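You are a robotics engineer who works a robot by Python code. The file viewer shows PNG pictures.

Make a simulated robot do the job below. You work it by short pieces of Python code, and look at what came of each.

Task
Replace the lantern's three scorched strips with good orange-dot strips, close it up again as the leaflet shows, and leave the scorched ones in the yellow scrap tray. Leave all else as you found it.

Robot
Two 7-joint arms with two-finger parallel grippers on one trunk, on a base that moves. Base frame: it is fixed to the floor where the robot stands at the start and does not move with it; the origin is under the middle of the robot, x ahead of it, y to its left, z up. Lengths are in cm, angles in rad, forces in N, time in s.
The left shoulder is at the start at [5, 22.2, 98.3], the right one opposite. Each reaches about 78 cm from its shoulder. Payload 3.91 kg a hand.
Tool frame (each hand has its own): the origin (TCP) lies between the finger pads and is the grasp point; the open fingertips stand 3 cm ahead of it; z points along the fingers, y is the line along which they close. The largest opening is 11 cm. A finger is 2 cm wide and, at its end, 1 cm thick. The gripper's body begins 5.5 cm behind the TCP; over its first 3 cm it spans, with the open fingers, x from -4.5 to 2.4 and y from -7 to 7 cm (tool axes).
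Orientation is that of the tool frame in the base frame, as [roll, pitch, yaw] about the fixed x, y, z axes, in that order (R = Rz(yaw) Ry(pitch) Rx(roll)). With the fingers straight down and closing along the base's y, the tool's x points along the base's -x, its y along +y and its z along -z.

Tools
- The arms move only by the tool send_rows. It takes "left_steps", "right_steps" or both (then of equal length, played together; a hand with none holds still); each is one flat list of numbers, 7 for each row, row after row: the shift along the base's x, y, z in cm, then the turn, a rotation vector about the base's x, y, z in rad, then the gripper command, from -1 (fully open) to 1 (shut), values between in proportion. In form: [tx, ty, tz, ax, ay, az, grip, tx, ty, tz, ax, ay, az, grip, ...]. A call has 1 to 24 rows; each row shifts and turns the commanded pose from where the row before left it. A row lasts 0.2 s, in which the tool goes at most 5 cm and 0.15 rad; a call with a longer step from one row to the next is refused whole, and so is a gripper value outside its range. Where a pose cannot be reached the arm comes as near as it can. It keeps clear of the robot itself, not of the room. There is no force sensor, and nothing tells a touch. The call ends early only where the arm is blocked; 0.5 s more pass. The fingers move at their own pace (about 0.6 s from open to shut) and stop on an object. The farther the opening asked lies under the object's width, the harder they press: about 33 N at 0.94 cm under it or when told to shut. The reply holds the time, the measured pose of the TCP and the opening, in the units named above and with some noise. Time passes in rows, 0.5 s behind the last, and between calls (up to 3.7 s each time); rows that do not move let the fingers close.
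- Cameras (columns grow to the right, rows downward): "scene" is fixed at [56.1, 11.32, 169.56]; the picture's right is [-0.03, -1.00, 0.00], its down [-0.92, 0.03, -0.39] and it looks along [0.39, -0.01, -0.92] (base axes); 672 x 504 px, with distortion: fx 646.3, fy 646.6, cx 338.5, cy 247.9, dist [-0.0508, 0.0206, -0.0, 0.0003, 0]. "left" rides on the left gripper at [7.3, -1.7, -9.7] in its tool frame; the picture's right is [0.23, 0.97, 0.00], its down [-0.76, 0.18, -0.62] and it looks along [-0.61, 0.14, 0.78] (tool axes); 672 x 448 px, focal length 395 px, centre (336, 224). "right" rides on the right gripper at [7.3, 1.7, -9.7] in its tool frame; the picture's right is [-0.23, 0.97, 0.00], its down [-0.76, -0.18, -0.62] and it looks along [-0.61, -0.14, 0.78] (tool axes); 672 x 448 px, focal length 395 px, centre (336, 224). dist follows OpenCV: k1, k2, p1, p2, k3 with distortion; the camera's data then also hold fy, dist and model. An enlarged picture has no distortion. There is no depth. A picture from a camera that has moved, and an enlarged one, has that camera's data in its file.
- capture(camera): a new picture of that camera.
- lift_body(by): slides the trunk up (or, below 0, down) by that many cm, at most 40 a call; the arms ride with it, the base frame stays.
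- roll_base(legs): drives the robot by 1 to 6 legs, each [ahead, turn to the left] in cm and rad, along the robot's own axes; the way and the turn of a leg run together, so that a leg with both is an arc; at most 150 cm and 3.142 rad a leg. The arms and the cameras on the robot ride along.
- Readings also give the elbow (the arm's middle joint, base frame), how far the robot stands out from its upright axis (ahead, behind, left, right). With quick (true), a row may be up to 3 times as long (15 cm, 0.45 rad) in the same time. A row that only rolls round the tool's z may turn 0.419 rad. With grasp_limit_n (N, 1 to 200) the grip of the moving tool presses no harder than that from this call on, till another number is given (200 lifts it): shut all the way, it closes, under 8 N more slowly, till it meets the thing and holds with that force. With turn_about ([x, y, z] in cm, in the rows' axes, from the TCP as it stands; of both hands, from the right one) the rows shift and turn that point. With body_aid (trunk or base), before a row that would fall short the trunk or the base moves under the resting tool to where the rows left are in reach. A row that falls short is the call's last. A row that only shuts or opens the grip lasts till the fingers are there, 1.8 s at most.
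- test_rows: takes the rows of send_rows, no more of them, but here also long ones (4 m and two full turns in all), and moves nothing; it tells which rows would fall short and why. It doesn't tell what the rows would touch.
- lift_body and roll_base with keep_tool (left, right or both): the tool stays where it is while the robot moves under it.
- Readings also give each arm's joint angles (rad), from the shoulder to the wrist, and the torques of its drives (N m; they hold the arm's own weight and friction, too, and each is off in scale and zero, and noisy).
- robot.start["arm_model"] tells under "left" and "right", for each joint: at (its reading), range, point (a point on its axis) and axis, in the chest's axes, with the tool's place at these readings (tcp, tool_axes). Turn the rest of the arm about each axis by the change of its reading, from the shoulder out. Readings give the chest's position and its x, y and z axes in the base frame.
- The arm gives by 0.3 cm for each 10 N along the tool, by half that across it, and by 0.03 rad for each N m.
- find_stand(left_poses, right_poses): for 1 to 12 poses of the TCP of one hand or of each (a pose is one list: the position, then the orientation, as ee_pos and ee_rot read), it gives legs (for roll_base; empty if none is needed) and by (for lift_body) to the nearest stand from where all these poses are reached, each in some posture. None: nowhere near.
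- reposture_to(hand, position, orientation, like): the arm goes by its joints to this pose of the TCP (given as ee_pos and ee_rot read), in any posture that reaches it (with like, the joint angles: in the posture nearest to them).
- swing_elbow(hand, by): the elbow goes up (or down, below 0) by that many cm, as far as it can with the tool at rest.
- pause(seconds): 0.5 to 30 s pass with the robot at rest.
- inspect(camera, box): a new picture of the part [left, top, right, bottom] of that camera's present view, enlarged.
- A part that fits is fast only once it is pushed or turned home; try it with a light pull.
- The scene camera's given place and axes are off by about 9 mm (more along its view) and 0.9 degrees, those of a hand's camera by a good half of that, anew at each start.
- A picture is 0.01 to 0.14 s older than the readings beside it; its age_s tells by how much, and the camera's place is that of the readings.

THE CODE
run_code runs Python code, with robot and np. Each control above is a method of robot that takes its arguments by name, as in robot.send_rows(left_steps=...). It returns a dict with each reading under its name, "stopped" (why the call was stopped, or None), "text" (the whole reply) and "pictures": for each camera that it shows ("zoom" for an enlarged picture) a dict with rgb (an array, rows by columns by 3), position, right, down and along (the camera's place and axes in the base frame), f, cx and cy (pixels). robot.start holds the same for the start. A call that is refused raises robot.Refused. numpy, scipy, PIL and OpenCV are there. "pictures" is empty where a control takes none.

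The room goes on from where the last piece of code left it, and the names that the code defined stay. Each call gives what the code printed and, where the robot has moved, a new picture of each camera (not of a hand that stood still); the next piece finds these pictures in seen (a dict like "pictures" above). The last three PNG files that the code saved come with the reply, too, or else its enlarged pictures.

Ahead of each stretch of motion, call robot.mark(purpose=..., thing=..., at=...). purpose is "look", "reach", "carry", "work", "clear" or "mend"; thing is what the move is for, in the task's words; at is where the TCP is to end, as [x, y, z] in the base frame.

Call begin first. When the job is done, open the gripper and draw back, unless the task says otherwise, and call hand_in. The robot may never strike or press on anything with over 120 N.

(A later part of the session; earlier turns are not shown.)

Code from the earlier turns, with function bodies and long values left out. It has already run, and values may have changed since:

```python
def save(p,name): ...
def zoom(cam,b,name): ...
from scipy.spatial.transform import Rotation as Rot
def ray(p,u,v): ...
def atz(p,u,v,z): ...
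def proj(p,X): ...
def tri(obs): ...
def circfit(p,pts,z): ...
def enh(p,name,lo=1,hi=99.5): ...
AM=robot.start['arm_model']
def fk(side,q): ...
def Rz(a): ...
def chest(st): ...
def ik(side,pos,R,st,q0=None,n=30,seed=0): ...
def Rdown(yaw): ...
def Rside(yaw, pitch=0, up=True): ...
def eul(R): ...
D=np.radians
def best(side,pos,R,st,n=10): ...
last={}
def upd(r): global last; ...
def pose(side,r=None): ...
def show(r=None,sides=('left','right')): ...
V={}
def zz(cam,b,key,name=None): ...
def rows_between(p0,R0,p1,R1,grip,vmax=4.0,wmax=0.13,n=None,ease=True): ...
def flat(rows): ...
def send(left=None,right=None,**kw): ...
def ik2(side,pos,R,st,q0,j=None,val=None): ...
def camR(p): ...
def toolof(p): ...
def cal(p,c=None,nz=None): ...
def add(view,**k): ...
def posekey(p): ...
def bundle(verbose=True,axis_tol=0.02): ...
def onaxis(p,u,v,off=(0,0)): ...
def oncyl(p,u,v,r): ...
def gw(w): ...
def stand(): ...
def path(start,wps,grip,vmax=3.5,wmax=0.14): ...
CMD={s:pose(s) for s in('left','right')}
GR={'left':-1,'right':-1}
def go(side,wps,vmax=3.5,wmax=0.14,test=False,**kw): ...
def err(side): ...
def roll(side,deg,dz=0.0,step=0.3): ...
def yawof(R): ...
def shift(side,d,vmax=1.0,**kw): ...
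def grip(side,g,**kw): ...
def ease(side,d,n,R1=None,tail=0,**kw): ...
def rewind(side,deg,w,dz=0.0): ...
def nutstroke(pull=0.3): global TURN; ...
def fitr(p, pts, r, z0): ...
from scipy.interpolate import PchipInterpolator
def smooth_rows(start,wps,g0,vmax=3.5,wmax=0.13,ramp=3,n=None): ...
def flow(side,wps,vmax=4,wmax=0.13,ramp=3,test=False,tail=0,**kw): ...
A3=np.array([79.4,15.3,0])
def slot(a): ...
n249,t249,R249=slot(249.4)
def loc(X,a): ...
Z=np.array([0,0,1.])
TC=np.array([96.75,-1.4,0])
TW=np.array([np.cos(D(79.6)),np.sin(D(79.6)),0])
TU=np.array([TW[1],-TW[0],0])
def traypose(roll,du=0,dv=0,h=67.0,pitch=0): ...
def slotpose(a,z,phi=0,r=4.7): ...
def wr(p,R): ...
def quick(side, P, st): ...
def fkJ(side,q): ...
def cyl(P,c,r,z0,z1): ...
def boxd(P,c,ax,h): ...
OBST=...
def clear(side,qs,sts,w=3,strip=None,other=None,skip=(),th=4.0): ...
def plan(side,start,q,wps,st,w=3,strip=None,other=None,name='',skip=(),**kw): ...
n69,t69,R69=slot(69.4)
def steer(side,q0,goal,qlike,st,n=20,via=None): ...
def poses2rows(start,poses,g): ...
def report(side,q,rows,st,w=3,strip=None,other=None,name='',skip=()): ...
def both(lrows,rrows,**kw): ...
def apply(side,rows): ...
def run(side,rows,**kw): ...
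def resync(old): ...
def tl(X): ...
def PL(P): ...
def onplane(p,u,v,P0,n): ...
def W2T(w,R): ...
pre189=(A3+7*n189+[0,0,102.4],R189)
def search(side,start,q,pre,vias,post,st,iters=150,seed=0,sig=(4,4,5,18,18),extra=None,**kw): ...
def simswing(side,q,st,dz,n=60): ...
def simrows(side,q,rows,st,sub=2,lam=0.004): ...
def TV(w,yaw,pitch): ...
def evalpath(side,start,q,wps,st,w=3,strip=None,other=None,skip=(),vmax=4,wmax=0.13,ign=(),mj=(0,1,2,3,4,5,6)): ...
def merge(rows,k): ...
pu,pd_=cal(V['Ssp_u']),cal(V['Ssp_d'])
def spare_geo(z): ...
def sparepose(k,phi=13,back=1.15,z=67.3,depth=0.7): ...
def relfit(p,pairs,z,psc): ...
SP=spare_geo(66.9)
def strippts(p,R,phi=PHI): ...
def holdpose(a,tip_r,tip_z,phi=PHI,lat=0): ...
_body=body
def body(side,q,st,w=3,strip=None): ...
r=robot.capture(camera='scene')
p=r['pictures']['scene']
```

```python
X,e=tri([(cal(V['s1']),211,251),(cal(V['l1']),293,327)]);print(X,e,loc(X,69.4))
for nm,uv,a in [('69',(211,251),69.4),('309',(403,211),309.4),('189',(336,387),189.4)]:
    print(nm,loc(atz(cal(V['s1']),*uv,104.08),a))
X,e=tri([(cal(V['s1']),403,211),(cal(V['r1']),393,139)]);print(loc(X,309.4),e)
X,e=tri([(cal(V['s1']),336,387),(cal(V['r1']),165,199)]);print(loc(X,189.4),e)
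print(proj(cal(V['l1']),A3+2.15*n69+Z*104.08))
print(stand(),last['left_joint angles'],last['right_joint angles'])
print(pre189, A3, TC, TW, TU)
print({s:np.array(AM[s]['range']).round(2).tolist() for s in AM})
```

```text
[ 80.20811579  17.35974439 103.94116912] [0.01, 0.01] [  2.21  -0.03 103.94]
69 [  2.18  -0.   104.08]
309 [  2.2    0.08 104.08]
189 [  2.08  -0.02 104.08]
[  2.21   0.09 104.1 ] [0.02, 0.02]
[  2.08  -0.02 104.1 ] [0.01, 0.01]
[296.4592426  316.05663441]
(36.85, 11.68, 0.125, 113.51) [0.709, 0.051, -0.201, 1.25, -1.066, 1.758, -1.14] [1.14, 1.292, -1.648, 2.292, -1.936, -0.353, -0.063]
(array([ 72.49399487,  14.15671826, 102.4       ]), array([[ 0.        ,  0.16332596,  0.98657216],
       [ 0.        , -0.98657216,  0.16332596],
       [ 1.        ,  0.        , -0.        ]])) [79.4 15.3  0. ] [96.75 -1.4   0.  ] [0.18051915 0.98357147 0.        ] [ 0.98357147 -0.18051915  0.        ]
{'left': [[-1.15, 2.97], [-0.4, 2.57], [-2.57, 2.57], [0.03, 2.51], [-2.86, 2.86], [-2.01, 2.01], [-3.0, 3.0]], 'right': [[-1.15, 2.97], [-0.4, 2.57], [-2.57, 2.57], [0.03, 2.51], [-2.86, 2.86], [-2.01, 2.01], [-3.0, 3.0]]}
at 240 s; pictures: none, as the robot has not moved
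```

```python
_body2=body
def stripseg(L,phi,zc=2.45):
    u=np.array([np.cos(D(phi)),0,np.sin(D(phi))]);top=np.array([0,0,zc])+L*u;return top,top-28.55*u
def body(side,q,st,w=3,strip=None):
    if isinstance(strip,dict):
        B=_body(side,q,st,w,None);c,C=chest(st);x,R,_,_=fkJ(side,q);a,b=stripseg(strip['L'],strip['phi'])
        a=C@(x+R@a)+c;b=C@(x+R@b)+c
        return B+[('strip',a+(b-a)*s,0.8) for s in np.linspace(0,1,14)]
    return _body2(side,q,st,w,strip)
def gripon(top,yaw,th,L,phi,zc=2.45):
    # strip top at `top`, strip normal looks back along yaw, tilted by th from vertical; hand pose that grips it L below the top
    R=Rside(D(yaw),D(th-phi));return np.array(top,float)-R@stripseg(L,phi,zc)[0],R
st=stand();qL=np.array(last['left_joint angles']);qR=np.array(last['right_joint angles'])
LM=20.5
e,a=SP[2];pickL=gripon(np.r_[e,67.2],a,90,LM,13);print(pickL[0],quick('left',pickL,st))
P0=CMD['left'];back=(P0[0]-5*P0[1][:,2]+[0,0,0.5],P0[1],gw(3.2))
pre=(pickL[0]-6*pickL[1][:,2],pickL[1])
print(back[0],wr(*back[:2]),wr(*pre))
for via in [[W2T([84,40,100],Rside(D(-75),D(20))),W2T([74,39,96],Rside(D(-30),D(60)))],[W2T([82,41,100],Rside(D(-70),D(30)))],[W2T([76,42,100],Rside(D(-50),D(40)))]]:
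    o=plan('left',P0,qL,[back]+via+[pre,pickL],st)
for top,yaw,th in [((82,29,121),5,0),((84,29,121),10,10),((88,27,118),5,30),((83,20,139),5,0),((84,2,128),0,0),((88,0,120),-10,30)]:
    pl=gripon(top,yaw,th,LM,13);pr=gripon(top,yaw,th,1.2,13);print(top,yaw,th,'L',quick('left',pl,st),'| R',quick('right',pr,st))
```

```text
[73.76105732 36.65176433 69.58720666] 39.8 dn  86 out  55 up  11 in  61
[ 82.29448814  23.82489533 104.04800584] [88.82185652 41.19067748 99.76493776] [68.21296345 37.6248018  93.98543308]
 left 25 rows; end q [ 0.14  0.49 -0.48  1.79 -2.7   1.45  0.23] elb [43. 48. 87.] miss 0.0 margin 0.16 j 6 row 2 dq 0.12
    {('core', 'fing'): (2.3, 0), ('wall', 'wrist'): (3.3, 4), ('wall', 'upper'): (2.4, 19), ('table', 'fing'): (3.2, 24)}
 left 25 rows; end q [ 0.15  0.51 -0.51  1.79 -2.68  1.44  0.25] elb [43. 49. 88.] miss 0.0 margin 0.15 j 6 row 2 dq 0.14
    {('core', 'fing'): (2.3, 0), ('wall', 'wrist'): (2.2, 5), ('wall', 'fore'): (3.4, 5), ('wall', 'upper'): (1.0, 18), ('table', 'fing'): (3.2, 24)}
 left 24 rows; end q [ 0.14  0.49 -0.48  1.79 -2.7   1.45  0.23] elb [43. 48. 87.] miss 0.0 margin 0.16 j 6 row 2 dq 0.14
    {('core', 'fing'): (2.3, 0), ('wall', 'wrist'): (0.1, 6), ('wall', 'fore'): (1.4, 6), ('wall', 'upper'): (1.5, 17), ('table', 'fing'): (3.2, 23)}
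(82, 29, 121) 5 0 L 29.3 dn  24 out  94 up 111 in  53 | R 40.5 dn  61 out 107 up  80 in  18
(84, 29, 121) 10 10 L 26.4 dn  45 out 104 up  98 in  36 | R 39.7 dn  67 out 101 up  65 in   4
(88, 27, 118) 5 30 L 22.0 dn  75 out 102 up  72 in  38 | R 42.6 dn  86 out 100 up  49 in  27
(83, 20, 139) 5 0 L 28.2 dn  58 out 103 up  82 in  26 | R 38.3 dn  72 out 102 up  61 in   6
(84, 2, 128) 0 0 L 41.7 dn  52 out 102 up  85 in  24 | R 23.5 dn  77 out 100 up  67 in  37
(88, 0, 120) -10 30 L 34.8 dn  77 out 100 up  56 in  14 | R 28.8 dn 104 out 107 up  41 in  36
at 240 s; pictures: none, as the robot has not moved
```

```python
import time
t0=time.time()
v0=[[*W2T([84,40,100],Rside(D(-75),D(20)))[0],-75,20],[*W2T([74,39,96],Rside(D(-30),D(60)))[0],-30,60]]
v1=[[*W2T([84,38,100],Rside(D(-60),D(0)))[0],-60,0],[*W2T([70,36,96],Rside(D(-10),D(30)))[0],-10,30]]
back=(P0[0]-4*P0[1][:,2]+[0,0,0.5],P0[1],gw(3.2))
wL=search('left',P0,qL,[back],[v0,v1],[pre,pickL],st,iters=160,seed=1)
o=plan('left',P0,qL,wL,st);print(time.time()-t0)
```

```text
24.0 (24, 4.2, np.float64(0.12), np.float64(0.15), array([ 0.11,  0.43, -0.42,  1.79, -2.74,  1.48,  0.17]), array([42., 47., 86.])) [[91.0, 21.0, 95.0, -85.0, 7.0], [82.0, 31.0, 82.0, -31.0, 46.0]]
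 left 24 rows; end q [ 0.11  0.43 -0.42  1.79 -2.74  1.48  0.17] elb [42. 47. 86.] miss 0.0 margin 0.12 j 5 row 23 dq 0.15
    {('core', 'fing'): (2.3, 0), ('table', 'fing'): (3.2, 23)}
6.806646823883057
at 240 s; pictures: none, as the robot has not moved
```

```python
def evalp(side,start,q,wps,st,w=3,strip=None,other=None,skip=(),vmax=4,wmax=0.13,ign=(),cl=4,mgn=0.12,sl=slice(1,-1)):
    rows=smooth_rows(start,wps,0,vmax,wmax);o=simrows(side,q,rows,st,sub=2);qs=np.array([a[0] for a in o]);rg=np.array(AM[side]['range'])
    mg=np.minimum(qs-rg[:,0],rg[:,1]-qs).min();miss=max(a[4] for a in o);dQ=np.abs(np.diff(np.vstack([q,qs]),axis=0));dq=dQ.max()
    if miss>0.6: return 200+miss,None
    c=clear(side,qs[sl],st,w,strip,other,skip,th=6);cm=min([v[0] for k,v in c.items() if k not in ign and k[0]!='table']+[6])
    ct=min([v[0] for k,v in c.items() if k[0]=='table' and k[1] not in('fing','strip')]+[6]);cm=min(cm,ct)
    Ln=np.linalg.norm(np.array(rows)[:,:3],axis=1).sum()
    return len(rows)+0.15*Ln+6*max(0,cl-cm)**1.5+60*max(0,mgn-mg)+40*max(0,dq-0.3),(len(rows),round(Ln),cm,round(float(mg),2),round(float(dq),2),qs[-1].round(2),o[-1][1].round(0))
def search2(side,start,q,pre,vias,post,st,iters=150,seed=0,sig=(3,3,4,14,14),extra=None,**kw):
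    rng=np.random.default_rng(seed)
    mk=lambda v:pre+[(np.array(a[:3],float),Rside(D(a[3]),D(a[4]))) for a in v]+post
    def ev(v):
        c,i=evalp(side,start,q,mk(v),st,**kw)
        return (c+(extra(i) if (extra and i) else 0)),i
    cand=[(np.array(v,float),)+ev(np.array(v,float)) for v in vias];cand.sort(key=lambda a:a[1]);v,c,i=cand[0]
    for k in range(iters):
        v2=v+rng.normal(size=v.shape)*np.array(sig)*rng.choice([0.3,0.6,1.2])*(rng.random(v.shape)<0.6);c2,i2=ev(v2)
        if c2<c: v,c,i=v2,c2,i2
    print(round(c,1),i,v.round(0).tolist());return mk(v)
wL=search2('left',P0,qL,[back],[[[85,25,98,-80,15],[79,32,83,-35,52]],[[91,21,95,-85,7],[82,31,82,-31,46]]],[pre,pickL],st,iters=250,seed=2,cl=3.5)
_,qpick,_=plan('left',P0,qL,wL,st)
MS={'L':LM,'phi':13};ES={'L':1.2,'phi':13}
upL=(pickL[0]+[0,0,5],pickL[1])
PR0=CMD['right'];hi249=gripon(A3+3.0*n249+Z*(102+28.55),69.4,0,1.2,13);print(hi249[0])
for top,yaw,th in [((82,29,121),5,0),((84,29,121),10,10),((88,28,118),5,25),((88,30,112),15,20),((88,30,108),15,30),((85,30,115),20,10),((85,30,115),0,10),((84,2,128),0,0),((88,0,120),-10,30)]:
    pl=gripon(top,yaw,th,LM,13);pr=gripon(top,yaw,th,1.2,13);print('---',top,yaw,th)
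    _,q1,_=plan('left',pickL,qpick,[upL,pl],st,strip=MS,w=1.5)
    oth=body('left',q1,st,1.5)
    _,q2,_=plan('right',PR0,qR,[(np.array([75,3,112]),Rside(D(55),D(-5))),(pr[0]-6*pr[1][:,2],pr[1]),pr],st,other=oth)
```

```text
31.1 (24, 47, 3.7, 0.12, 0.14, array([ 0.11,  0.43, -0.42,  1.79, -2.74,  1.48,  0.17]), array([42., 47., 86.])) [[84.0, 23.0, 96.0, -100.0, 1.0], [81.0, 31.0, 84.0, -34.0, 49.0]]
 left 24 rows; end q [ 0.11  0.43 -0.42  1.79 -2.74  1.48  0.17] elb [42. 47. 86.] miss 0.0 margin 0.12 j 5 row 23 dq 0.15
    {('core', 'fing'): (2.3, 0), ('wall', 'wrist'): (3.7, 5), ('wall', 'upper'): (3.8, 13), ('table', 'fing'): (3.2, 23)}
[ 77.50455633  10.25725384 128.79886992]
--- (82, 29, 121) 5 0
 left 17 rows; end q [ 2.1  -0.12 -2.57  2.24 -2.86  2.01  2.74] elb [ 66.  33. 127.] miss 23.7 margin 0.0 j 5 row 6 dq 1.5
    {('table', 'fing'): (3.7, 0), ('table', 'strip'): (1.2, 0), ('wall', 'upper'): (-10.5, 8), ('wall', 'fore'): (-5.4, 8), ('wall', 'body'): (3.6, 8), ('wall', 'strip'): (-5.3, 8), ('core', 'body'): (0.8, 16), ('core', 'fing'): (2.8, 16)}
 right 16 rows; end q [ 1.32 -0.21 -1.34  1.74 -0.54 -1.83 -1.98] elb [ 71.   2. 107.] miss 5.4 margin 0.0 j 4 row 3 dq 0.44
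    {('tube', 'upper'): (2.4, 8), ('arm', 'body'): (-5.4, 12), ('arm', 'wrist'): (-7.6, 13), ('arm', 'fing'): (-0.9, 11), ('arm', 'fore'): (-6.1, 15), ('arm', 'cam'): (-2.3, 14)}
--- (84, 29, 121) 10 10
 left 16 rows; end q [ 2.03  0.01 -2.57  2.35 -2.86  2.01  2.71] elb [ 66.  37. 125.] miss 23.7 margin 0.0 j 5 row 5 dq 1.57
    {('table', 'fing'): (3.6, 0), ('table', 'strip'): (1.2, 0), ('wall', 'upper'): (-10.1, 7), ('wall', 'fore'): (-4.5, 7)}
 right 16 rows; end q [ 1.4  -0.15 -1.26  1.78 -0.25 -1.8  -1.96] elb [ 72.   0. 109.] miss 4.9 margin 0.0 j 4 row 3 dq 0.42
    {('arm', 'body'): (-5.0, 12), ('arm', 'wrist'): (-2.5, 15), ('arm', 'fore'): (-0.1, 15), ('arm', 'fing'): (1.6, 12), ('arm', 'cam'): (3.2, 13)}
--- (88, 28, 118) 5 25
 left 14 rows; end q [ 2.14  0.15 -2.52  2.46 -2.84  1.71  2.63] elb [ 64.  41. 128.] miss 8.3 margin 0.0 j 5 row 6 dq 1.0
    {('table', 'fing'): (3.6, 0), ('table', 'strip'): (1.1, 0), ('wall', 'upper'): (-9.3, 8), ('wall', 'fore'): (-3.6, 8)}
 right 16 rows; end q [ 1.65 -0.1  -1.37  1.63  0.26 -1.81 -1.72] elb [ 73.  -1. 116.] miss 4.8 margin 0.0 j 4 row 3 dq 0.51
    {('arm', 'body'): (0.4, 11), ('arm', 'wrist'): (-0.5, 13), ('arm', 'fore'): (2.4, 13)}
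--- (88, 30, 112) 15 20
 left 15 rows; end q [ 1.8   0.05 -2.54  2.19 -2.86  1.93  2.66] elb [ 68.  39. 119.] miss 3.0 margin 0.0 j 5 row 5 dq 1.63
    {('table', 'fing'): (3.6, 0), ('table', 'strip'): (1.2, 0), ('wall', 'upper'): (-5.7, 7), ('wall', 'fore'): (-0.6, 6), ('core', 'body'): (3.3, 14)}
 right 16 rows; end q [ 1.37 -0.04 -1.39  1.73 -0.06 -1.62 -1.78] elb [ 73.  -3. 108.] miss 4.3 margin 0.0 j 4 row 3 dq 0.44
    {('core', 'fing'): (2.4, 9), ('arm', 'body'): (-2.8, 12), ('arm', 'wrist'): (-0.9, 15), ('arm', 'fore'): (1.8, 14)}
--- (88, 30, 108) 15 30
 left 14 rows; end q [ 1.73  0.14 -2.43  2.27 -2.83  1.91  2.57] elb [ 68.  41. 117.] miss 1.4 margin 0.0 j 5 row 5 dq 1.29
    {('table', 'fing'): (3.6, 0), ('table', 'strip'): (1.2, 0), ('wall', 'upper'): (-8.3, 7), ('wall', 'fore'): (-2.5, 7)}
 right 16 rows; end q [ 1.4  -0.04 -1.42  1.71  0.14 -1.63 -1.74] elb [ 73.  -3. 109.] miss 4.4 margin 0.0 j 4 row 3 dq 0.44
    {('core', 'fing'): (1.6, 9), ('arm', 'body'): (-1.3, 12), ('arm', 'wrist'): (0.5, 14), ('arm', 'fore'): (3.2, 13), ('core', 'body'): (4.0, 15)}
--- (85, 30, 115) 20 10
 left 16 rows; end q [ 1.83 -0.04 -2.57  2.06 -2.77  2.01  2.7 ] elb [ 68.  36. 119.] miss 2.3 margin 0.0 j 5 row 5 dq 1.23
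    {('table', 'fing'): (3.7, 0), ('table', 'strip'): (1.2, 0), ('wall', 'upper'): (-8.4, 6), ('wall', 'fore'): (-2.8, 6), ('core', 'body'): (1.0, 15)}
 right 15 rows; end q [ 1.33 -0.01 -1.4   1.85 -0.24 -1.58 -1.81] elb [ 73.  -4. 107.] miss 4.2 margin 0.0 j 4 row 3 dq 0.45
    {('core', 'fing'): (3.3, 8), ('tube', 'upper'): (3.1, 8), ('arm', 'body'): (-5.1, 11), ('arm', 'wrist'): (-2.3, 13), ('arm', 'fing'): (0.2, 11), ('arm', 'fore'): (0.6, 14), ('arm', 'cam'): (3.4, 13)}
--- (85, 30, 115) 0 10
 left 16 rows; end q [ 2.02 -0.16 -2.57  2.34 -2.86  2.    2.78] elb [ 67.  32. 125.] miss 26.2 margin 0.0 j 5 row 6 dq 1.9
    {('table', 'fing'): (3.6, 0), ('table', 'strip'): (1.2, 0), ('wall', 'upper'): (-6.1, 7), ('wall', 'fore'): (-1.7, 7), ('wall', 'strip'): (1.2, 8), ('core', 'body'): (2.3, 9), ('core', 'fing'): (2.2, 15), ('core', 'strip'): (3.5, 15)}
 right 17 rows; end q [ 1.23 -0.28 -1.33  1.57 -0.5  -1.84 -1.93] elb [ 70.   3. 105.] miss 4.9 margin 0.0 j 4 row 3 dq 0.43
    {('core', 'fing'): (2.8, 7), ('tube', 'upper'): (1.6, 8), ('arm', 'body'): (-4.1, 10), ('arm', 'wrist'): (-7.7, 12), ('arm', 'fore'): (-8.0, 14), ('arm', 'cam'): (-5.0, 13), ('arm', 'fing'): (2.1, 11), ('arm', 'upper'): (3.7, 13)}
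--- (84, 2, 128) 0 0
 left 19 rows; end q [ 1.94 -0.4  -2.14  1.72 -2.86  1.87  2.27] elb [ 66.  24. 122.] miss 4.8 margin 0.0 j 5 row 6 dq 1.48
    {('table', 'fing'): (3.6, 0), ('table', 'strip'): (1.2, 0), ('wall', 'upper'): (-9.0, 8), ('wall', 'fore'): (-3.1, 8), ('core', 'fing'): (-2.0, 14), ('core', 'strip'): (-2.1, 13), ('core', 'body'): (1.8, 15)}
 right 16 rows; end q [ 1.26  0.54 -0.85  2.44 -0.17 -1.8  -2.24] elb [ 72. -20. 107.] miss 7.1 margin 0.0 j 4 row 3 dq 0.39
    {('arm', 'wrist'): (-1.5, 0), ('arm', 'body'): (-4.8, 1), ('arm', 'cam'): (0.0, 0), ('arm', 'fing'): (-2.2, 0), ('arm', 'fore'): (2.7, 15), ('tube', 'upper'): (4.0, 15)}
--- (88, 0, 120) -10 30
 left 18 rows; end q [ 1.58 -0.15 -1.74  2.01 -2.86  1.8   1.8 ] elb [ 69.  32. 113.] miss 0.0 margin 0.0 j 5 row 8 dq 0.31
    {('table', 'fing'): (3.6, 0), ('table', 'strip'): (1.2, 0), ('wall', 'upper'): (-1.8, 11), ('core', 'fing'): (0.5, 13), ('core', 'strip'): (-1.8, 12)}
 right 18 rows; end q [ 2.01  0.71 -1.55  2.24  0.75 -1.84 -1.53] elb [ 68. -25. 124.] miss 6.2 margin 0.0 j 4 row 3 dq 0.51
    {('arm', 'wrist'): (-0.3, 2), ('arm', 'body'): (-3.1, 0), ('arm', 'cam'): (3.0, 0), ('arm', 'fing'): (-1.3, 1)}
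at 240 s; pictures: none, as the robot has not moved
```

```python
pk2=sparepose(2,z=66.9,depth=0.5);pre2=(pk2[0]-5*pk2[1][:,2],pk2[1]);print(pk2[0],wr(*pk2))
back=(P0[0]-4*P0[1][:,2]+[0,0,0.5],P0[1],gw(3.0))
wL=search2('left',P0,qL,[back],[[[88,24,96,-85,20],[92,30,84,-40,55]],[[90,24,98,-80,10],[94,29,88,-25,45]]],[pre2],st,iters=250,seed=2,cl=3.5)
_,qpick,_=plan('left',P0,qL,wL+[pk2],st)
stB=(st[0]-13*np.cos(st[2]),st[1]-13*np.sin(st[2]),st[2],st[3]);dB=np.array([stB[0]-st[0],stB[1]-st[1],0])
h189=holdpose(189.4,4,102);print(h189[0],wr(*h189),quick('left',h189,stB))
up2=(pk2[0]+[-1,0,8],pk2[1]);_,qup,_=plan('left',pk2,qpick,[up2],st,strip='new',w=1.5)
upB=(up2[0]+dB,up2[1])
wI=search2('left',upB,qup,[],[[[88,32,100,-10,25],[82,26,122,-10,-12]],[[90,32,98,-10,20],[78,24,124,-20,-20]],[[88,33,105,0,10],[76,24,128,10,-15]]],[h189],stB,iters=300,seed=3,cl=3.5,strip='new',w=1.5,ign=(('core','strip'),))
o=plan('left',upB,qup,wI,stB,strip='new',w=1.5)
```

```text
[92.80907987 33.31107828 69.33592516] [88.59040146 34.05095981 87.8879312 ]
27.7 (22, 38, 3.7, 0.16, 0.14, array([ 0.73,  0.16, -0.54,  1.05, -2.7 ,  1.42,  0.07]), array([59., 41., 93.])) [[85.0, 23.0, 94.0, -91.0, 2.0], [89.0, 28.0, 83.0, -47.0, 44.0]]
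 left 24 rows; end q [ 0.77  0.09 -0.56  0.78 -2.71  1.23  0.01] elb [61. 39. 93.] miss 0.0 margin 0.16 j 5 row 23 dq 0.14
    {('core', 'fing'): (2.3, 0), ('wall', 'wrist'): (3.7, 5), ('table', 'fing'): (2.9, 23)}
[ 73.0993943   14.25694149 128.97276111] [ 54.79650161  11.22691725 124.68969303] 37.5 dn  63 out  96 up  64 in   7
 left 6 rows; end q [ 0.75  0.17 -0.53  1.13 -2.69  1.51  0.1 ] elb [60. 41. 93.] miss 0.0 margin 0.16 j 5 row 0 dq 0.11
    {('table', 'fing'): (3.3, 0), ('table', 'strip'): (0.8, 0)}
33.7 (18, 57, 4.1, 0.0, 0.17, array([ 2.09,  0.2 , -1.67,  1.89, -2.86,  1.7 ,  1.68]), array([ 51.,  40., 128.])) [[79.0, 29.0, 103.0, 20.0, 39.0], [76.0, 18.0, 123.0, 18.0, -2.0]]
 left 20 rows; end q [ 2.09  0.2  -1.67  1.89 -2.86  1.7   1.68] elb [ 51.  40. 128.] miss 0.0 margin 0.0 j 5 row 4 dq 0.15
    {('core', 'body'): (4.0, 8), ('core', 'strip'): (0.8, 19)}
at 240 s; pictures: none, as the robot has not moved
```

```python
def vv(w,yaw,pit): return [*W2T(w,Rside(D(yaw),D(pit)))[0],yaw,pit]
best=[]
for sd,vi in enumerate([[vv([70,35,96],-20,0),vv([60,24,112],-15,-30)],[vv([72,35,94],-5,-5),vv([62,24,110],10,-25)],[vv([70,34,98],-30,10),vv([62,26,112],-20,-30)]]):
    w_=search2('left',upB,qup,[],[vi],[h189],stB,iters=250,seed=sd,cl=3.5,strip='new',w=1.5,ign=(('core','strip'),),extra=lambda i:30*(i[5][5]>0))
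    o=plan('left',upB,qup,w_,stB,strip='new',w=1.5);best.append((w_,o))
    low=holdpose(189.4,2.0,78);plan('left',h189,o[1],[holdpose(189.4,2.0,101),low],stB,w=1.5,skip=('core',))
```

```text
49.9 (28, 67, 3.5, 0.18, 0.6, array([ 1.35, -0.  , -0.97,  1.89, -0.39, -1.65, -2.25]), array([ 55.,  35., 108.])) [[89.0, 32.0, 96.0, -25.0, -27.0], [75.0, 23.0, 120.0, 17.0, 3.0]]
 left 30 rows; end q [ 1.34 -0.01 -0.96  1.89 -0.4  -1.64 -2.26] elb [ 55.  35. 108.] miss 1.1 margin 0.18 j 5 row 0 dq 0.57
    {('table', 'strip'): (-3.2, 8), ('wall', 'upper'): (3.6, 20), ('core', 'strip'): (0.8, 29)}
 left 11 rows; end q [ 0.9   0.18 -1.32  1.81 -0.84 -1.47 -1.79] elb [49. 39. 96.] miss 0.0 margin 0.38 j 6 row 0 dq 0.08
    {}
42.9 (28, 67, 4.3, 0.12, 0.42, array([ 1.04, -0.28, -0.7 ,  1.89, -0.68, -1.43, -2.62]), array([ 52.,  26., 101.])) [[88.0, 33.0, 98.0, -27.0, -26.0], [81.0, 24.0, 124.0, 21.0, -27.0]]
 left 29 rows; end q [ 1.03 -0.29 -0.69  1.89 -0.69 -1.42 -2.62] elb [ 52.  26. 100.] miss 0.1 margin 0.11 j 2 row 28 dq 0.44
    {('table', 'strip'): (-3.2, 6), ('core', 'strip'): (-0.8, 26)}
 left 11 rows; end q [ 0.53  0.   -0.95  1.81 -1.09 -1.12 -2.04] elb [42. 33. 88.] miss 0.0 margin 0.12 j 2 row 0 dq 0.11
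    {}
38.6 (27, 66, 5.6, 0.18, 0.34, array([ 1.25, -0.07, -0.89,  1.89, -0.48, -1.6 , -2.36]), array([ 55.,  33., 106.])) [[82.0, 29.0, 91.0, -34.0, 0.0], [89.0, 30.0, 111.0, -12.0, -30.0]]
 left 28 rows; end q [ 1.37  0.01 -0.99  1.89 -0.37 -1.66 -2.23] elb [ 55.  35. 109.] miss 0.1 margin 0.18 j 5 row 0 dq 0.53
    {('table', 'strip'): (-3.0, 10), ('core', 'strip'): (-1.3, 25)}
 left 11 rows; end q [ 0.94  0.18 -1.36  1.81 -0.81 -1.49 -1.76] elb [50. 39. 96.] miss 0.0 margin 0.36 j 6 row 0 dq 0.08
    {}
at 240 s; pictures: none, as the robot has not moved
```

```python
def fkW(side,q,st):
    c,C=chest(st);x,R,_,_=fkJ(side,q);return C@x+c,C@R
def jrows(side,start,qsv,goal,st,g=0,vmax=4.3,wmax=0.14,ramp=3):
    Q=np.array(qsv,float);T=np.r_[0,np.cumsum(np.linalg.norm(np.diff(Q,axis=0),axis=1))];f=PchipInterpolator(T,Q) if len(Q)>2 else (lambda t:Q[0]+np.outer(t/T[-1],Q[1]-Q[0]))
    s=np.linspace(0,1,25);P=[fkW(side,q,st) for q in f(s*T[-1])]
    d0=start[0]-P[0][0];r0=Rot.from_matrix(start[1]@P[0][1].T).as_rotvec();d1=goal[0]-P[-1][0];r1=Rot.from_matrix(goal[1]@P[-1][1].T).as_rotvec()
    W=[(p+(1-k)*d0+k*d1,Rot.from_rotvec((1-k)*r0+k*r1).as_matrix()@R) for (p,R),k in zip(P,s)]
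    W[-1]=(np.array(goal[0],float),goal[1])
    return W[1:]
def evalw(side,start,q,wps,st,w=3,strip=None,other=None,skip=(),vmax=4.3,wmax=0.14,ign=(),cl=4,mgn=0.15,tst=0.7):
    rows=smooth_rows(start,wps,0,vmax,wmax);o=simrows(side,q,rows,st,sub=2);qs=np.array([a[0] for a in o]);rg=np.array(AM[side]['range'])
    mg=np.minimum(qs-rg[:,0],rg[:,1]-qs).min();miss=max(a[4] for a in o);dq=np.abs(np.diff(np.vstack([q,qs]),axis=0)).max()
    if miss>0.6: return 300+miss,None
    c=clear(side,qs[2:-2],st,w,strip,other,skip,th=6);cm=min([v[0] for k,v in c.items() if k not in ign and k[0]!='table']+[6])
    ct=min([v[0] for k,v in c.items() if k[0]=='table' and k[1] not in('fing','strip')]+[6]);cm=min(cm,ct)
    cs=min([v[0] for k,v in c.items() if k[0]=='table' and k[1] in('fing','strip')]+[6]);cc=min([v[0] for k,v in c.items() if k in ign]+[6])
    Ln=np.linalg.norm(np.array(rows)[:,:3],axis=1).sum()
    return len(rows)+0.15*Ln+6*max(0,cl-cm)**1.5+8*max(0,4-cs)+10*max(0,tst-cc)+60*max(0,mgn-mg)+40*max(0,dq-0.28),(len(rows),round(Ln),cm,cs,cc,round(float(mg),2),round(float(dq),2),qs[-1].round(2),o[-1][1].round(0))
def jsearch(side,start,q,qg,goal,st,nv=1,iters=200,seed=0,pre=[],post=[],extra=None,start0=None,q0=None,v0=None,**kw):
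    rng=np.random.default_rng(seed);q=np.array(q,float);qg=np.array(qg,float)
    v=np.array([q+(qg-q)*(i+1)/(nv+1) for i in range(nv)]) if v0 is None else np.array(v0,float)
    mk=lambda v:pre+jrows(side,start,[q,*v,qg],goal,st)+post
    def ev(v):
        c,i=evalw(side,start0 or start,q if q0 is None else q0,mk(v),st,**kw);return c+(extra(i) if (extra and i) else 0),i
    c,i=ev(v)
    for k in range(iters):
        v2=v+rng.normal(size=v.shape)*0.25*rng.choice([0.25,0.6,1.2])*(rng.random(v.shape)<0.5);c2,i2=ev(v2)
        if c2<c: v,c,i=v2,c2,i2
    print(round(c,1),i,v.round(2).tolist());return mk(v)
h189=holdpose(189.4,4.5,102)
qg,e,el=ik2('left',*h189,stB,np.array([1.2,-0.1,-0.85,1.89,-0.5,-1.55,-2.4]));print(qg.round(2),e,el)
t0=time.time()
for sd in range(2):
    w_=jsearch('left',upB,qup,qg,h189,stB,nv=2,iters=220,seed=sd,strip='new',w=1.5,ign=(('core','strip'),),tst=1.5,extra=lambda i:30*(i[7][5]>0));best.append(w_)
    o=plan('left',upB,qup,w_,stB,strip='new',w=1.5,vmax=4.3,wmax=0.14)
    print(np.array([a[0] for a in w_[::3]]).round(0).tolist(),time.time()-t0)
```

```text
[ 1.21 -0.11 -0.86  1.9  -0.53 -1.59 -2.41] 2.1097951034751125e-07 [ 54.47404709  31.53382594 104.25317314]
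54.9 (33, 86, 4.0, 6.0, 1.9, 0.0, 0.24, array([ 1.08, -0.23, -0.74,  1.9 , -0.64, -1.49, -2.57]), array([ 53.,  28., 101.])) [[0.96, 0.22, -0.46, 1.32, -2.26, 0.33, -0.59], [1.13, -0.33, -1.0, 1.42, -1.09, -1.52, -1.52]]
 left 33 rows; end q [ 1.08 -0.23 -0.74  1.9  -0.64 -1.49 -2.57] elb [ 53.  28. 101.] miss 0.0 margin 0.0 j 2 row 24 dq 0.24
    {('core', 'strip'): (1.2, 31)}
[[83.0, 31.0, 82.0], [92.0, 28.0, 100.0], [92.0, 27.0, 117.0], [86.0, 24.0, 128.0], [80.0, 18.0, 131.0], [77.0, 12.0, 127.0], [76.0, 9.0, 125.0], [75.0, 11.0, 126.0]] 14.855680465698242
50.1 (30, 72, 4.3, 6, 1.7, 0.0, 0.29, array([ 0.99, -0.34, -0.66,  1.9 , -0.73, -1.39, -2.68]), array([ 51.,  25., 100.])) [[0.89, 0.13, -0.29, 1.42, -1.94, 0.76, -0.44], [0.87, -0.37, -0.64, 1.66, -1.24, -0.71, -1.48]]
 left 30 rows; end q [ 0.99 -0.34 -0.66  1.9  -0.73 -1.39 -2.68] elb [ 51.  25. 100.] miss 0.2 margin 0.0 j 2 row 18 dq 0.29
    {('core', 'strip'): (1.2, 28)}
[[82.0, 29.0, 83.0], [88.0, 23.0, 102.0], [87.0, 21.0, 117.0], [83.0, 17.0, 127.0], [78.0, 12.0, 132.0], [75.0, 11.0, 132.0], [74.0, 11.0, 130.0], [73.0, 12.0, 129.0]] 28.16871452331543
at 240 s; pictures: none, as the robot has not moved
```

```python
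def csearch(side,start,q,pre,vias,post,st,iters=150,seed=0,sig=(3,3,4,12,12),extra=None,**kw):
    rng=np.random.default_rng(seed)
    mk=lambda v:pre+[(np.array(a[:3],float),Rside(D(a[3]),D(a[4]))) for a in v]+post
    def ev(v):
        c,i=evalw(side,start,q,mk(v),st,**kw)
        return (c+(extra(i) if (extra and i) else 0)),i
    cand=[(np.array(v,float),)+ev(np.array(v,float)) for v in vias];cand.sort(key=lambda a:a[1]);v,c,i=cand[0]
    for k in range(iters):
        v2=v+rng.normal(size=v.shape)*np.array(sig)*rng.choice([0.25,0.6,1.2])*(rng.random(v.shape)<0.5);c2,i2=ev(v2)
        if c2<c: v,c,i=v2,c2,i2
    print(round(c,1),i,v.round(0).tolist());return mk(v)
t0=time.time();cands=[]
for sd,vi in enumerate([[[86,32,102,-20,-5],[82,24,118,0,-32]],[[88,31,104,-25,-15],[78,22,122,15,-25]],[[88,30,104,-35,-5],[82,20,116,-5,-25]]]):
    w_=csearch('left',upB,qup,[],[vi],[h189],stB,iters=300,seed=sd,strip='new',w=1.5,ign=(('core','strip'),),tst=1.5,extra=lambda i:30*(i[7][5]>0)+30*max(0,-0.15-i[7][1]))
    o=plan('left',upB,qup,w_,stB,strip='new',w=1.5,vmax=4.3,wmax=0.14);cands.append((w_,o));print(time.time()-t0)
```

```text
79.7 (29, 65, 5.2, 5.9, 0.2, 0.0, 0.57, array([ 0.94, -0.4 , -0.62,  1.9 , -0.77, -1.34, -2.74]), array([50., 23., 99.])) [[86.0, 28.0, 106.0, -45.0, -14.0], [77.0, 28.0, 119.0, 27.0, -43.0]]
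 left 29 rows; end q [ 0.94 -0.4  -0.62  1.9  -0.77 -1.34 -2.74] elb [50. 23. 99.] miss 0.0 margin 0.0 j 2 row 24 dq 0.57
    {('core', 'strip'): (0.2, 26)}
11.954673051834106
55.1 (31, 82, 4.3, 6, 2.4, 0.18, 0.56, array([ 1.15, -0.17, -0.8 ,  1.9 , -0.58, -1.54, -2.49]), array([ 54.,  30., 103.])) [[93.0, 30.0, 112.0, -26.0, -31.0], [68.0, 25.0, 116.0, 25.0, -17.0]]
 left 31 rows; end q [ 1.15 -0.17 -0.8   1.9  -0.58 -1.54 -2.49] elb [ 54.  30. 103.] miss 0.2 margin 0.18 j 5 row 0 dq 0.56
    {('core', 'strip'): (1.3, 30)}
26.313390016555786
86.2 (25, 63, 5.2, 6, -2.3, 0.15, 0.55, array([ 1.07, -0.25, -0.73,  1.9 , -0.66, -1.47, -2.58]), array([ 53.,  27., 101.])) [[84.0, 31.0, 111.0, -42.0, 9.0], [77.0, 21.0, 117.0, -21.0, -43.0]]
 left 25 rows; end q [ 1.07 -0.25 -0.73  1.9  -0.66 -1.47 -2.58] elb [ 53.  27. 101.] miss 0.1 margin 0.15 j 2 row 24 dq 0.55
    {('core', 'strip'): (-2.3, 21)}
38.657811641693115
at 240 s; pictures: none, as the robot has not moved
```

```python
def prow(start,poses,g):
    rows=[];p,R=start
    for a,b in [(x[0],x[1]) for x in poses]: rows.append([*(a-p),*Rot.from_matrix(b@R.T).as_rotvec(),g]);p,R=a,b
    return rows
ps,qs_=steer('left',qup,h189,qg,stB,n=26)
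rows=prow(upB,ps,1);qq=report('left',qup,rows,stB,w=1.5,strip='new')
for p_,q_ in list(zip(ps,qs_))[::2]:
    z=p_[1][:,2];print(p_[0].round(0),'yaw',np.degrees(np.arctan2(z[1],z[0])).round(0),'pit',-np.degrees(np.arcsin(z[2])).round(0),'roll',np.degrees(np.arcsin(p_[1][2,1])).round(0),'foot',strippts(*p_)[1].round(0),q_.round(2))
```

```text
left 26 rows; end q [ 0.97 -0.37 -0.65  1.9  -0.75 -1.37 -2.7 ] elb [51. 24. 99.] miss 0.0 margin 0.0 j 2 row 22 dq 0.46 step 8.8 0.557
    {('core', 'body'): (-3.7, 6), ('core', 'fing'): (-1.6, 6), ('core', 'wrist'): (-1.1, 8), ('core', 'cam'): (-0.2, 7), ('core', 'strip'): (0.9, 6)}
[80. 30. 79.] yaw -20.0 pit 72.0 roll 2.0 foot [54. 36. 74.] [ 0.76  0.16 -0.53  1.15 -2.65  1.45  0.03]
[83. 25. 82.] yaw -33.0 pit 60.0 roll 4.0 foot [60. 35. 72.] [ 0.76  0.12 -0.51  1.19 -2.57  1.31 -0.12]
[85. 19. 88.] yaw -40.0 pit 43.0 roll 2.0 foot [68. 31. 71.] [ 0.77  0.07 -0.5   1.24 -2.46  1.13 -0.32]
[86. 13. 95.] yaw -44.0 pit 24.0 roll -5.0 foot [78. 25. 73.] [ 0.77  0.01 -0.49  1.3  -2.32  0.91 -0.56]
[ 85.   9. 105.] yaw -47.0 pit 3.0 roll -15.0 foot [87. 17. 79.] [ 0.78 -0.05 -0.48  1.37 -2.16  0.67 -0.82]
[ 83.   7. 115.] yaw -46.0 pit -18.0 roll -22.0 foot [94. 11. 90.] [ 0.79 -0.12 -0.48  1.44 -1.98  0.41 -1.1 ]
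[ 80.   8. 124.] yaw -40.0 pit -37.0 roll -20.0 foot [ 97.   9. 102.] [ 0.82 -0.16 -0.51  1.52 -1.78  0.12 -1.36]
[ 77.  11. 130.] yaw -26.0 pit -51.0 roll -11.0 foot [ 97.  10. 111.] [ 0.83 -0.22 -0.52  1.59 -1.78 -0.14 -1.45]
[ 75.  14. 134.] yaw -0.0 pit -57.0 roll 2.0 foot [ 95.  13. 116.] [ 0.79 -0.39 -0.43  1.67 -1.82 -0.29 -1.6 ]
[ 72.  18. 136.] yaw 24.0 pit -52.0 roll 14.0 foot [ 92.  16. 118.] [ 0.75 -0.56 -0.35  1.73 -1.83 -0.4  -1.78]
[ 71.  21. 136.] yaw 35.0 pit -43.0 roll 23.0 foot [ 89.  17. 117.] [ 0.71 -0.75 -0.29  1.8  -1.8  -0.48 -1.97]
[ 69.  22. 136.] yaw 36.0 pit -33.0 roll 27.0 foot [ 86.  15. 115.] [ 0.66 -0.93 -0.27  1.85 -1.73 -0.52 -2.18]
[ 69.  18. 136.] yaw 27.0 pit -27.0 roll 26.0 foot [ 81.  10. 113.] [ 0.52 -1.1  -0.38  1.89 -1.55 -0.52 -2.47]
at 240 s; pictures: none, as the robot has not moved
```

```python
qg,e,el=ik2('left',*h189,stB,np.array([1.35,0,-0.97,1.89,-0.39,-1.65,-2.25]))
t0=time.time();cj=[]
inits=[[[1.0,0.3,-0.8,1.45,-2.2,0.7,-0.3],[1.2,0.15,-0.9,1.7,-1.4,-0.5,-1.2]],
       [[1.05,0.3,-0.9,1.6,-2.5,0.9,0.3],[1.25,0.1,-1.0,1.75,-1.6,-0.3,-0.8]],
       [[0.95,0.3,-0.6,1.35,-2.5,0.5,-0.2],[1.2,0.2,-0.8,1.6,-1.6,-0.6,-1.1]]]
for sd,v0 in enumerate(inits):
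    w_=jsearch('left',upB,qup,qg,h189,stB,nv=2,iters=330,seed=sd,v0=v0,strip='new',w=1.5,ign=(('core','strip'),),tst=1.5,mgn=0.3,cl=3.5,extra=lambda i:30*(i[7][5]>0)+40*max(0,-0.12-i[7][1]))
    o=plan('left',upB,qup,w_,stB,strip='new',w=1.5,vmax=4.3,wmax=0.14);cj.append((w_,o))
    print(np.array([a[0] for a in w_[::3]]).round(0).tolist(),time.time()-t0)
```

```text
57.7 (35, 86, 6, 6, 1.5, 0.18, 0.22, array([ 1.13, -0.18, -0.78,  1.9 , -0.6 , -1.53, -2.51]), array([ 54.,  29., 102.])) [[1.1, 0.3, -0.38, 1.36, -2.41, 0.72, -0.16], [0.9, -0.04, -0.76, 1.78, -1.2, -0.54, -0.89]]
 left 35 rows; end q [ 1.13 -0.18 -0.78  1.9  -0.6  -1.53 -2.51] elb [ 54.  29. 102.] miss 0.0 margin 0.18 j 5 row 0 dq 0.22
    {('core', 'strip'): (1.2, 33)}
[[86.0, 33.0, 87.0], [92.0, 34.0, 116.0], [87.0, 26.0, 127.0], [79.0, 16.0, 131.0], [74.0, 12.0, 131.0], [74.0, 12.0, 128.0], [75.0, 13.0, 127.0], [74.0, 13.0, 128.0]] 19.704558610916138
66.0 (38, 105, 6, 6, 1.4, 0.11, 0.18, array([ 1.33, -0.02, -0.96,  1.9 , -0.41, -1.66, -2.28]), array([ 55.,  34., 108.])) [[0.96, 0.43, -0.58, 1.67, -2.69, 0.71, 0.19], [1.24, -0.06, -1.01, 1.65, -1.32, -0.38, -0.41]]
 left 38 rows; end q [ 1.33 -0.02 -0.96  1.9  -0.41 -1.66 -2.28] elb [ 55.  34. 108.] miss 0.0 margin 0.11 j 5 row 5 dq 0.18
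    {('core', 'strip'): (1.2, 36)}
[[85.0, 33.0, 86.0], [87.0, 30.0, 113.0], [82.0, 18.0, 124.0], [71.0, 2.0, 130.0], [67.0, -2.0, 134.0], [70.0, 3.0, 136.0], [73.0, 7.0, 135.0], [73.0, 11.0, 132.0]] 40.73254680633545
66.7 (35, 78, 3.7, 6, 1.8, 0.0, 0.25, array([ 1.14, -0.17, -0.79,  1.9 , -0.59, -1.54, -2.5 ]), array([ 54.,  30., 103.])) [[0.76, 0.16, -0.28, 1.39, -2.52, 0.8, 0.06], [1.1, -0.3, -0.62, 1.3, -1.29, -0.63, -0.44]]
 left 35 rows; end q [ 1.14 -0.17 -0.79  1.9  -0.59 -1.54 -2.5 ] elb [ 54.  30. 103.] miss 0.1 margin 0.0 j 2 row 22 dq 0.25
    {('core', 'strip'): (1.2, 33), ('core', 'wrist'): (3.7, 17)}
[[84.0, 31.0, 83.0], [90.0, 30.0, 102.0], [90.0, 22.0, 116.0], [85.0, 14.0, 128.0], [83.0, 10.0, 132.0], [82.0, 11.0, 132.0], [79.0, 11.0, 132.0], [75.0, 12.0, 130.0]] 64.01782250404358
at 240 s; pictures: none, as the robot has not moved
```

```python
wCarry=cj[0][0]
print(len(smooth_rows(CMD['left'],wL,GR['left'],4,0.13)))
flow('left',wL,test=True)
robot.mark(purpose='reach',thing='good orange-dot strip',at=[round(float(x),1) for x in pk2[0]])
r=flow('left',wL)
zz('left',[200,60,500,260],'l2','a.png')
save(pu,'b.png')
```

```text
22
22 every row is in reach
left at [91.88 33.59 74.27] err [0.18 0.08 0.06] [-0.09  0.3   0.  ] w 3.02 q [0.799, 0.243, -0.747, 1.042, -2.522, 1.365, 0.171] elb [60.13, 43.12, 93.85] tq [14.87, 0.05, 3.34, 5.27, -0.28, -0.21, -0.02]
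at 245 s; pictures: scene, left, a.png, b.png
```

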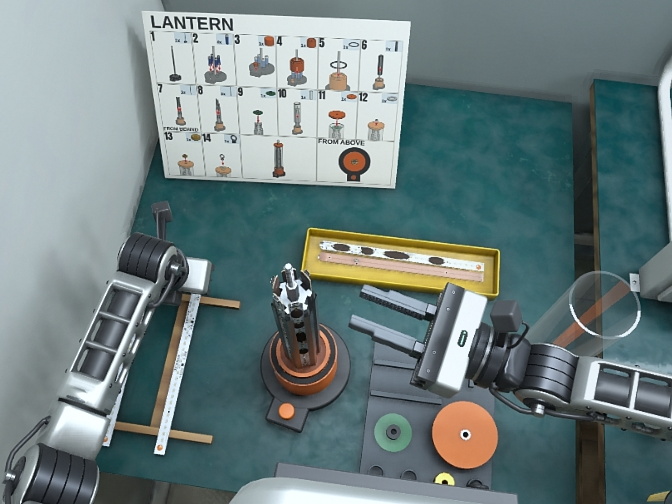

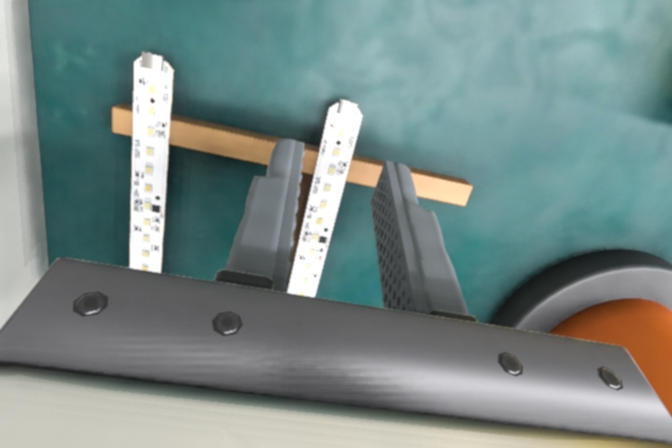

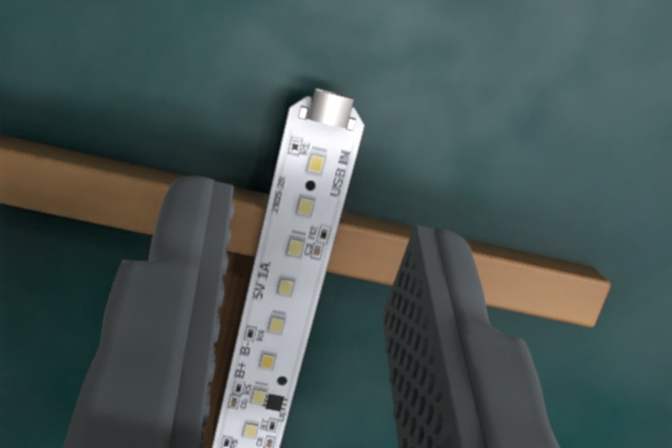

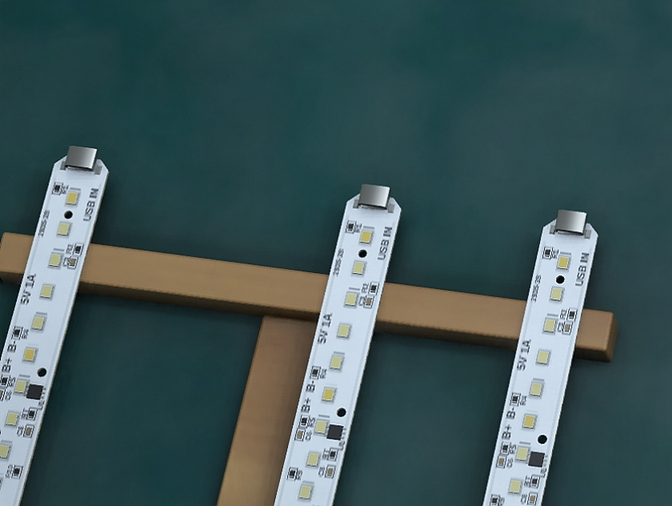

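```python
p=cal(V['l2'])
d,e=relfit(p,[((311,186),(362,254)),((282,380),(341,412)),((289,108),(346,202)),((364,126),(401,209))],66.9,pu);print(d,e)
pf=zz('left',[90,30,420,250],'l3','a.png');print(pf['rgb'].shape)
zz('scene',[90,395,190,470],'s2','b.png')
tp,tR=toolof(p);print(tp,tp-CMD['left'][0])
for uv in [(362,254),(341,412)]: print(atz(pu,*uv,66.9))
```

```text
[ 0.13020494 -0.12629794  0.20795048] 0.8588541293921139
(448, 672, 3)
[92.30845286 33.75092757 75.0414463 ] [0.60721921 0.24555267 0.83367082]
[92.55535084 33.35953568 66.9       ]
[87.81703772 33.72336385 66.9       ]
at 245 s; pictures: a.png, b.png
```

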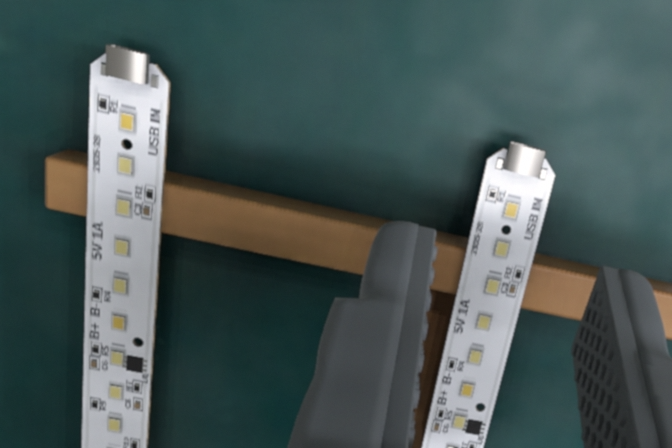

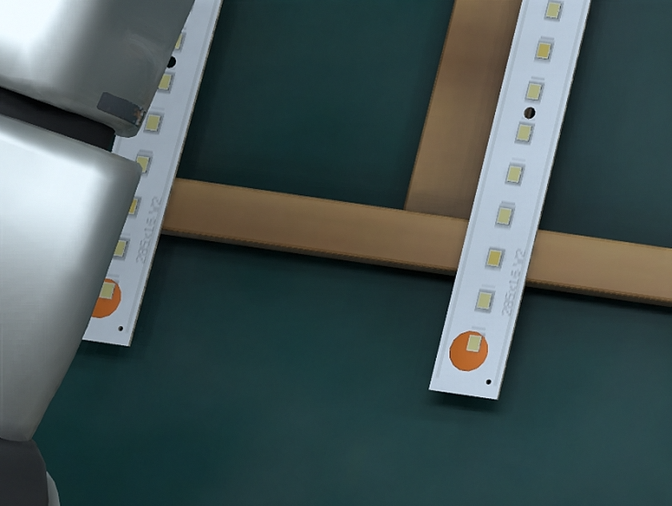

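```python
p3=cal(V['l3'])
d3,e3=relfit(p3,[((506,230),(362,254)),((480,407),(341,412)),((127,144),(68,215)),((138,342),(42,372))],66.9,pu);print(d3,e3)
for k,dd in (('l2',d),('l3',d3)):
    tp,tR=toolof(V[k]);print(tp.round(2),'move',(pk2[0]+dd-tp).round(2),'cmd',(CMD['left'][0]+pk2[0]+dd-tp).round(2))
pl=cal({**seen['left'],'cam':'left'})
W_=[atz(pl,u,v,66.2) for u,v in [(25,10),(31,60),(40,150),(50,250)]]
e1,a1=SP[1];n1=np.array([-np.sin(D(a1)),np.cos(D(a1))])
for w in W_: print(w.round(1),'from s1 line',((w[:2]-e1)@n1).round(2),'OBST',OBST['wall'](w[None]).round(2))
print(OBST['wall'](np.array([[*e1,67]])))
```

```text
[ 0.15606792 -0.1171327   0.27575275] 0.46262263544332427
[91.9  33.58 74.41] move [ 1.03 -0.39 -4.86] cmd [92.74 33.11 69.35]
[91.9  33.58 74.41] move [ 1.06 -0.39 -4.79] cmd [92.76 33.12 69.41]
[97.6 47.  66.2] from s1 line 5.61 OBST [2.31]
[95.6 47.3 66.2] from s1 line 5.53 OBST [2.4]
[91.4 47.9 66.2] from s1 line 5.44 OBST [2.53]
[85.7 48.8 66.2] from s1 line 5.32 OBST [2.7]
[7.91898917]
at 245 s; pictures: none, as the robot has not moved
```

```python
robot.mark(purpose='reach',thing='good orange-dot strip',at=[92.8,33.1,69.4])
ease('left',np.array([92.75,33.12,69.36])-CMD['left'][0],6)
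grip('left',1,grasp_limit_n=20)
zz('left',[250,110,420,230],'l4','a.png')
```

```text
left at [92.97 33.11 69.48] err [ 0.22 -0.01  0.12] [-0.11  0.19 -0.11] w 3.02 q [0.826, 0.15, -0.773, 0.775, -2.525, 1.185, 0.098] elb [61.14, 40.11, 94.36] tq [14.91, -0.1, 2.69, 4.66, -0.18, -0.31, 0.01]
left at [92.96 33.09 69.47] err [ 0.21 -0.03  0.11] [-0.11  0.19 -0.11] w 1.48 q [0.826, 0.15, -0.775, 0.775, -2.527, 1.185, 0.098] elb [61.14, 40.11, 94.36] tq [15.29, 0.39, 2.54, 4.82, -0.1, -0.24, 0.05]
at 248 s; pictures: scene, left, a.png
```

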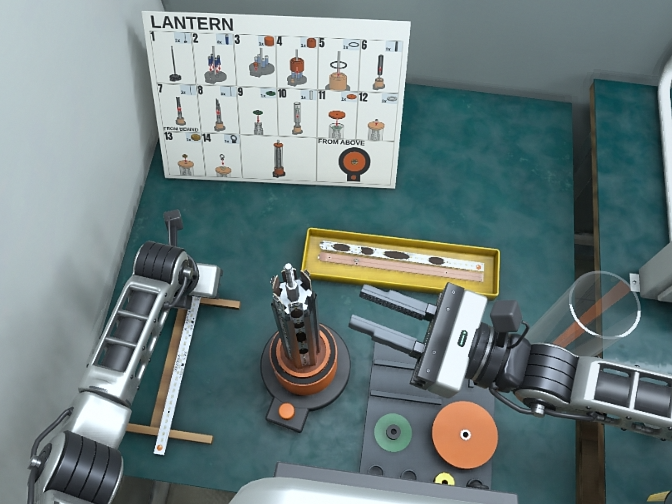

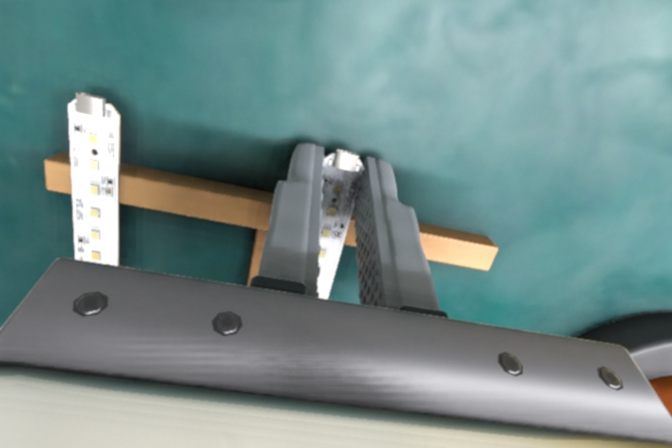

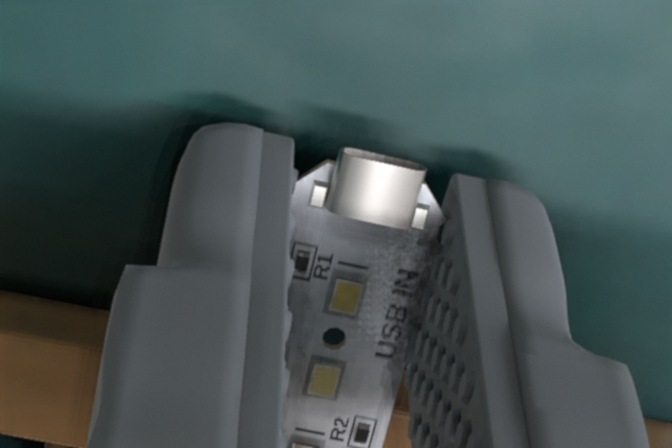

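```python
robot.mark(purpose='carry',thing='good orange-dot strip',at=[91.8,33.1,77.4])
ease('left',[-1,0,8],6)
s=zz('scene',[100,380,200,500],'s3','a.png')
a_,b_=strippts(*pose('left'));print(a_,b_,proj(cal(s),b_))
zz('left',[250,110,420,230],'l5','b.png')
```

```text
left at [91.79 33.32 77.55] err [0.04 0.2  0.19] [-0.1  -0.05  0.13] w 1.48 q [0.853, 0.291, -0.815, 1.127, -2.445, 1.422, 0.234] elb [60.48, 44.08, 95.22] tq [15.49, 0.53, 3.53, 4.49, -0.1, -0.13, -0.03]
[93.3461106  33.04694928 75.16539037] [65.21426937 37.91531747 75.13377196] [311.84582499 321.90856696]
at 249 s; pictures: scene, left, a.png, b.png
```

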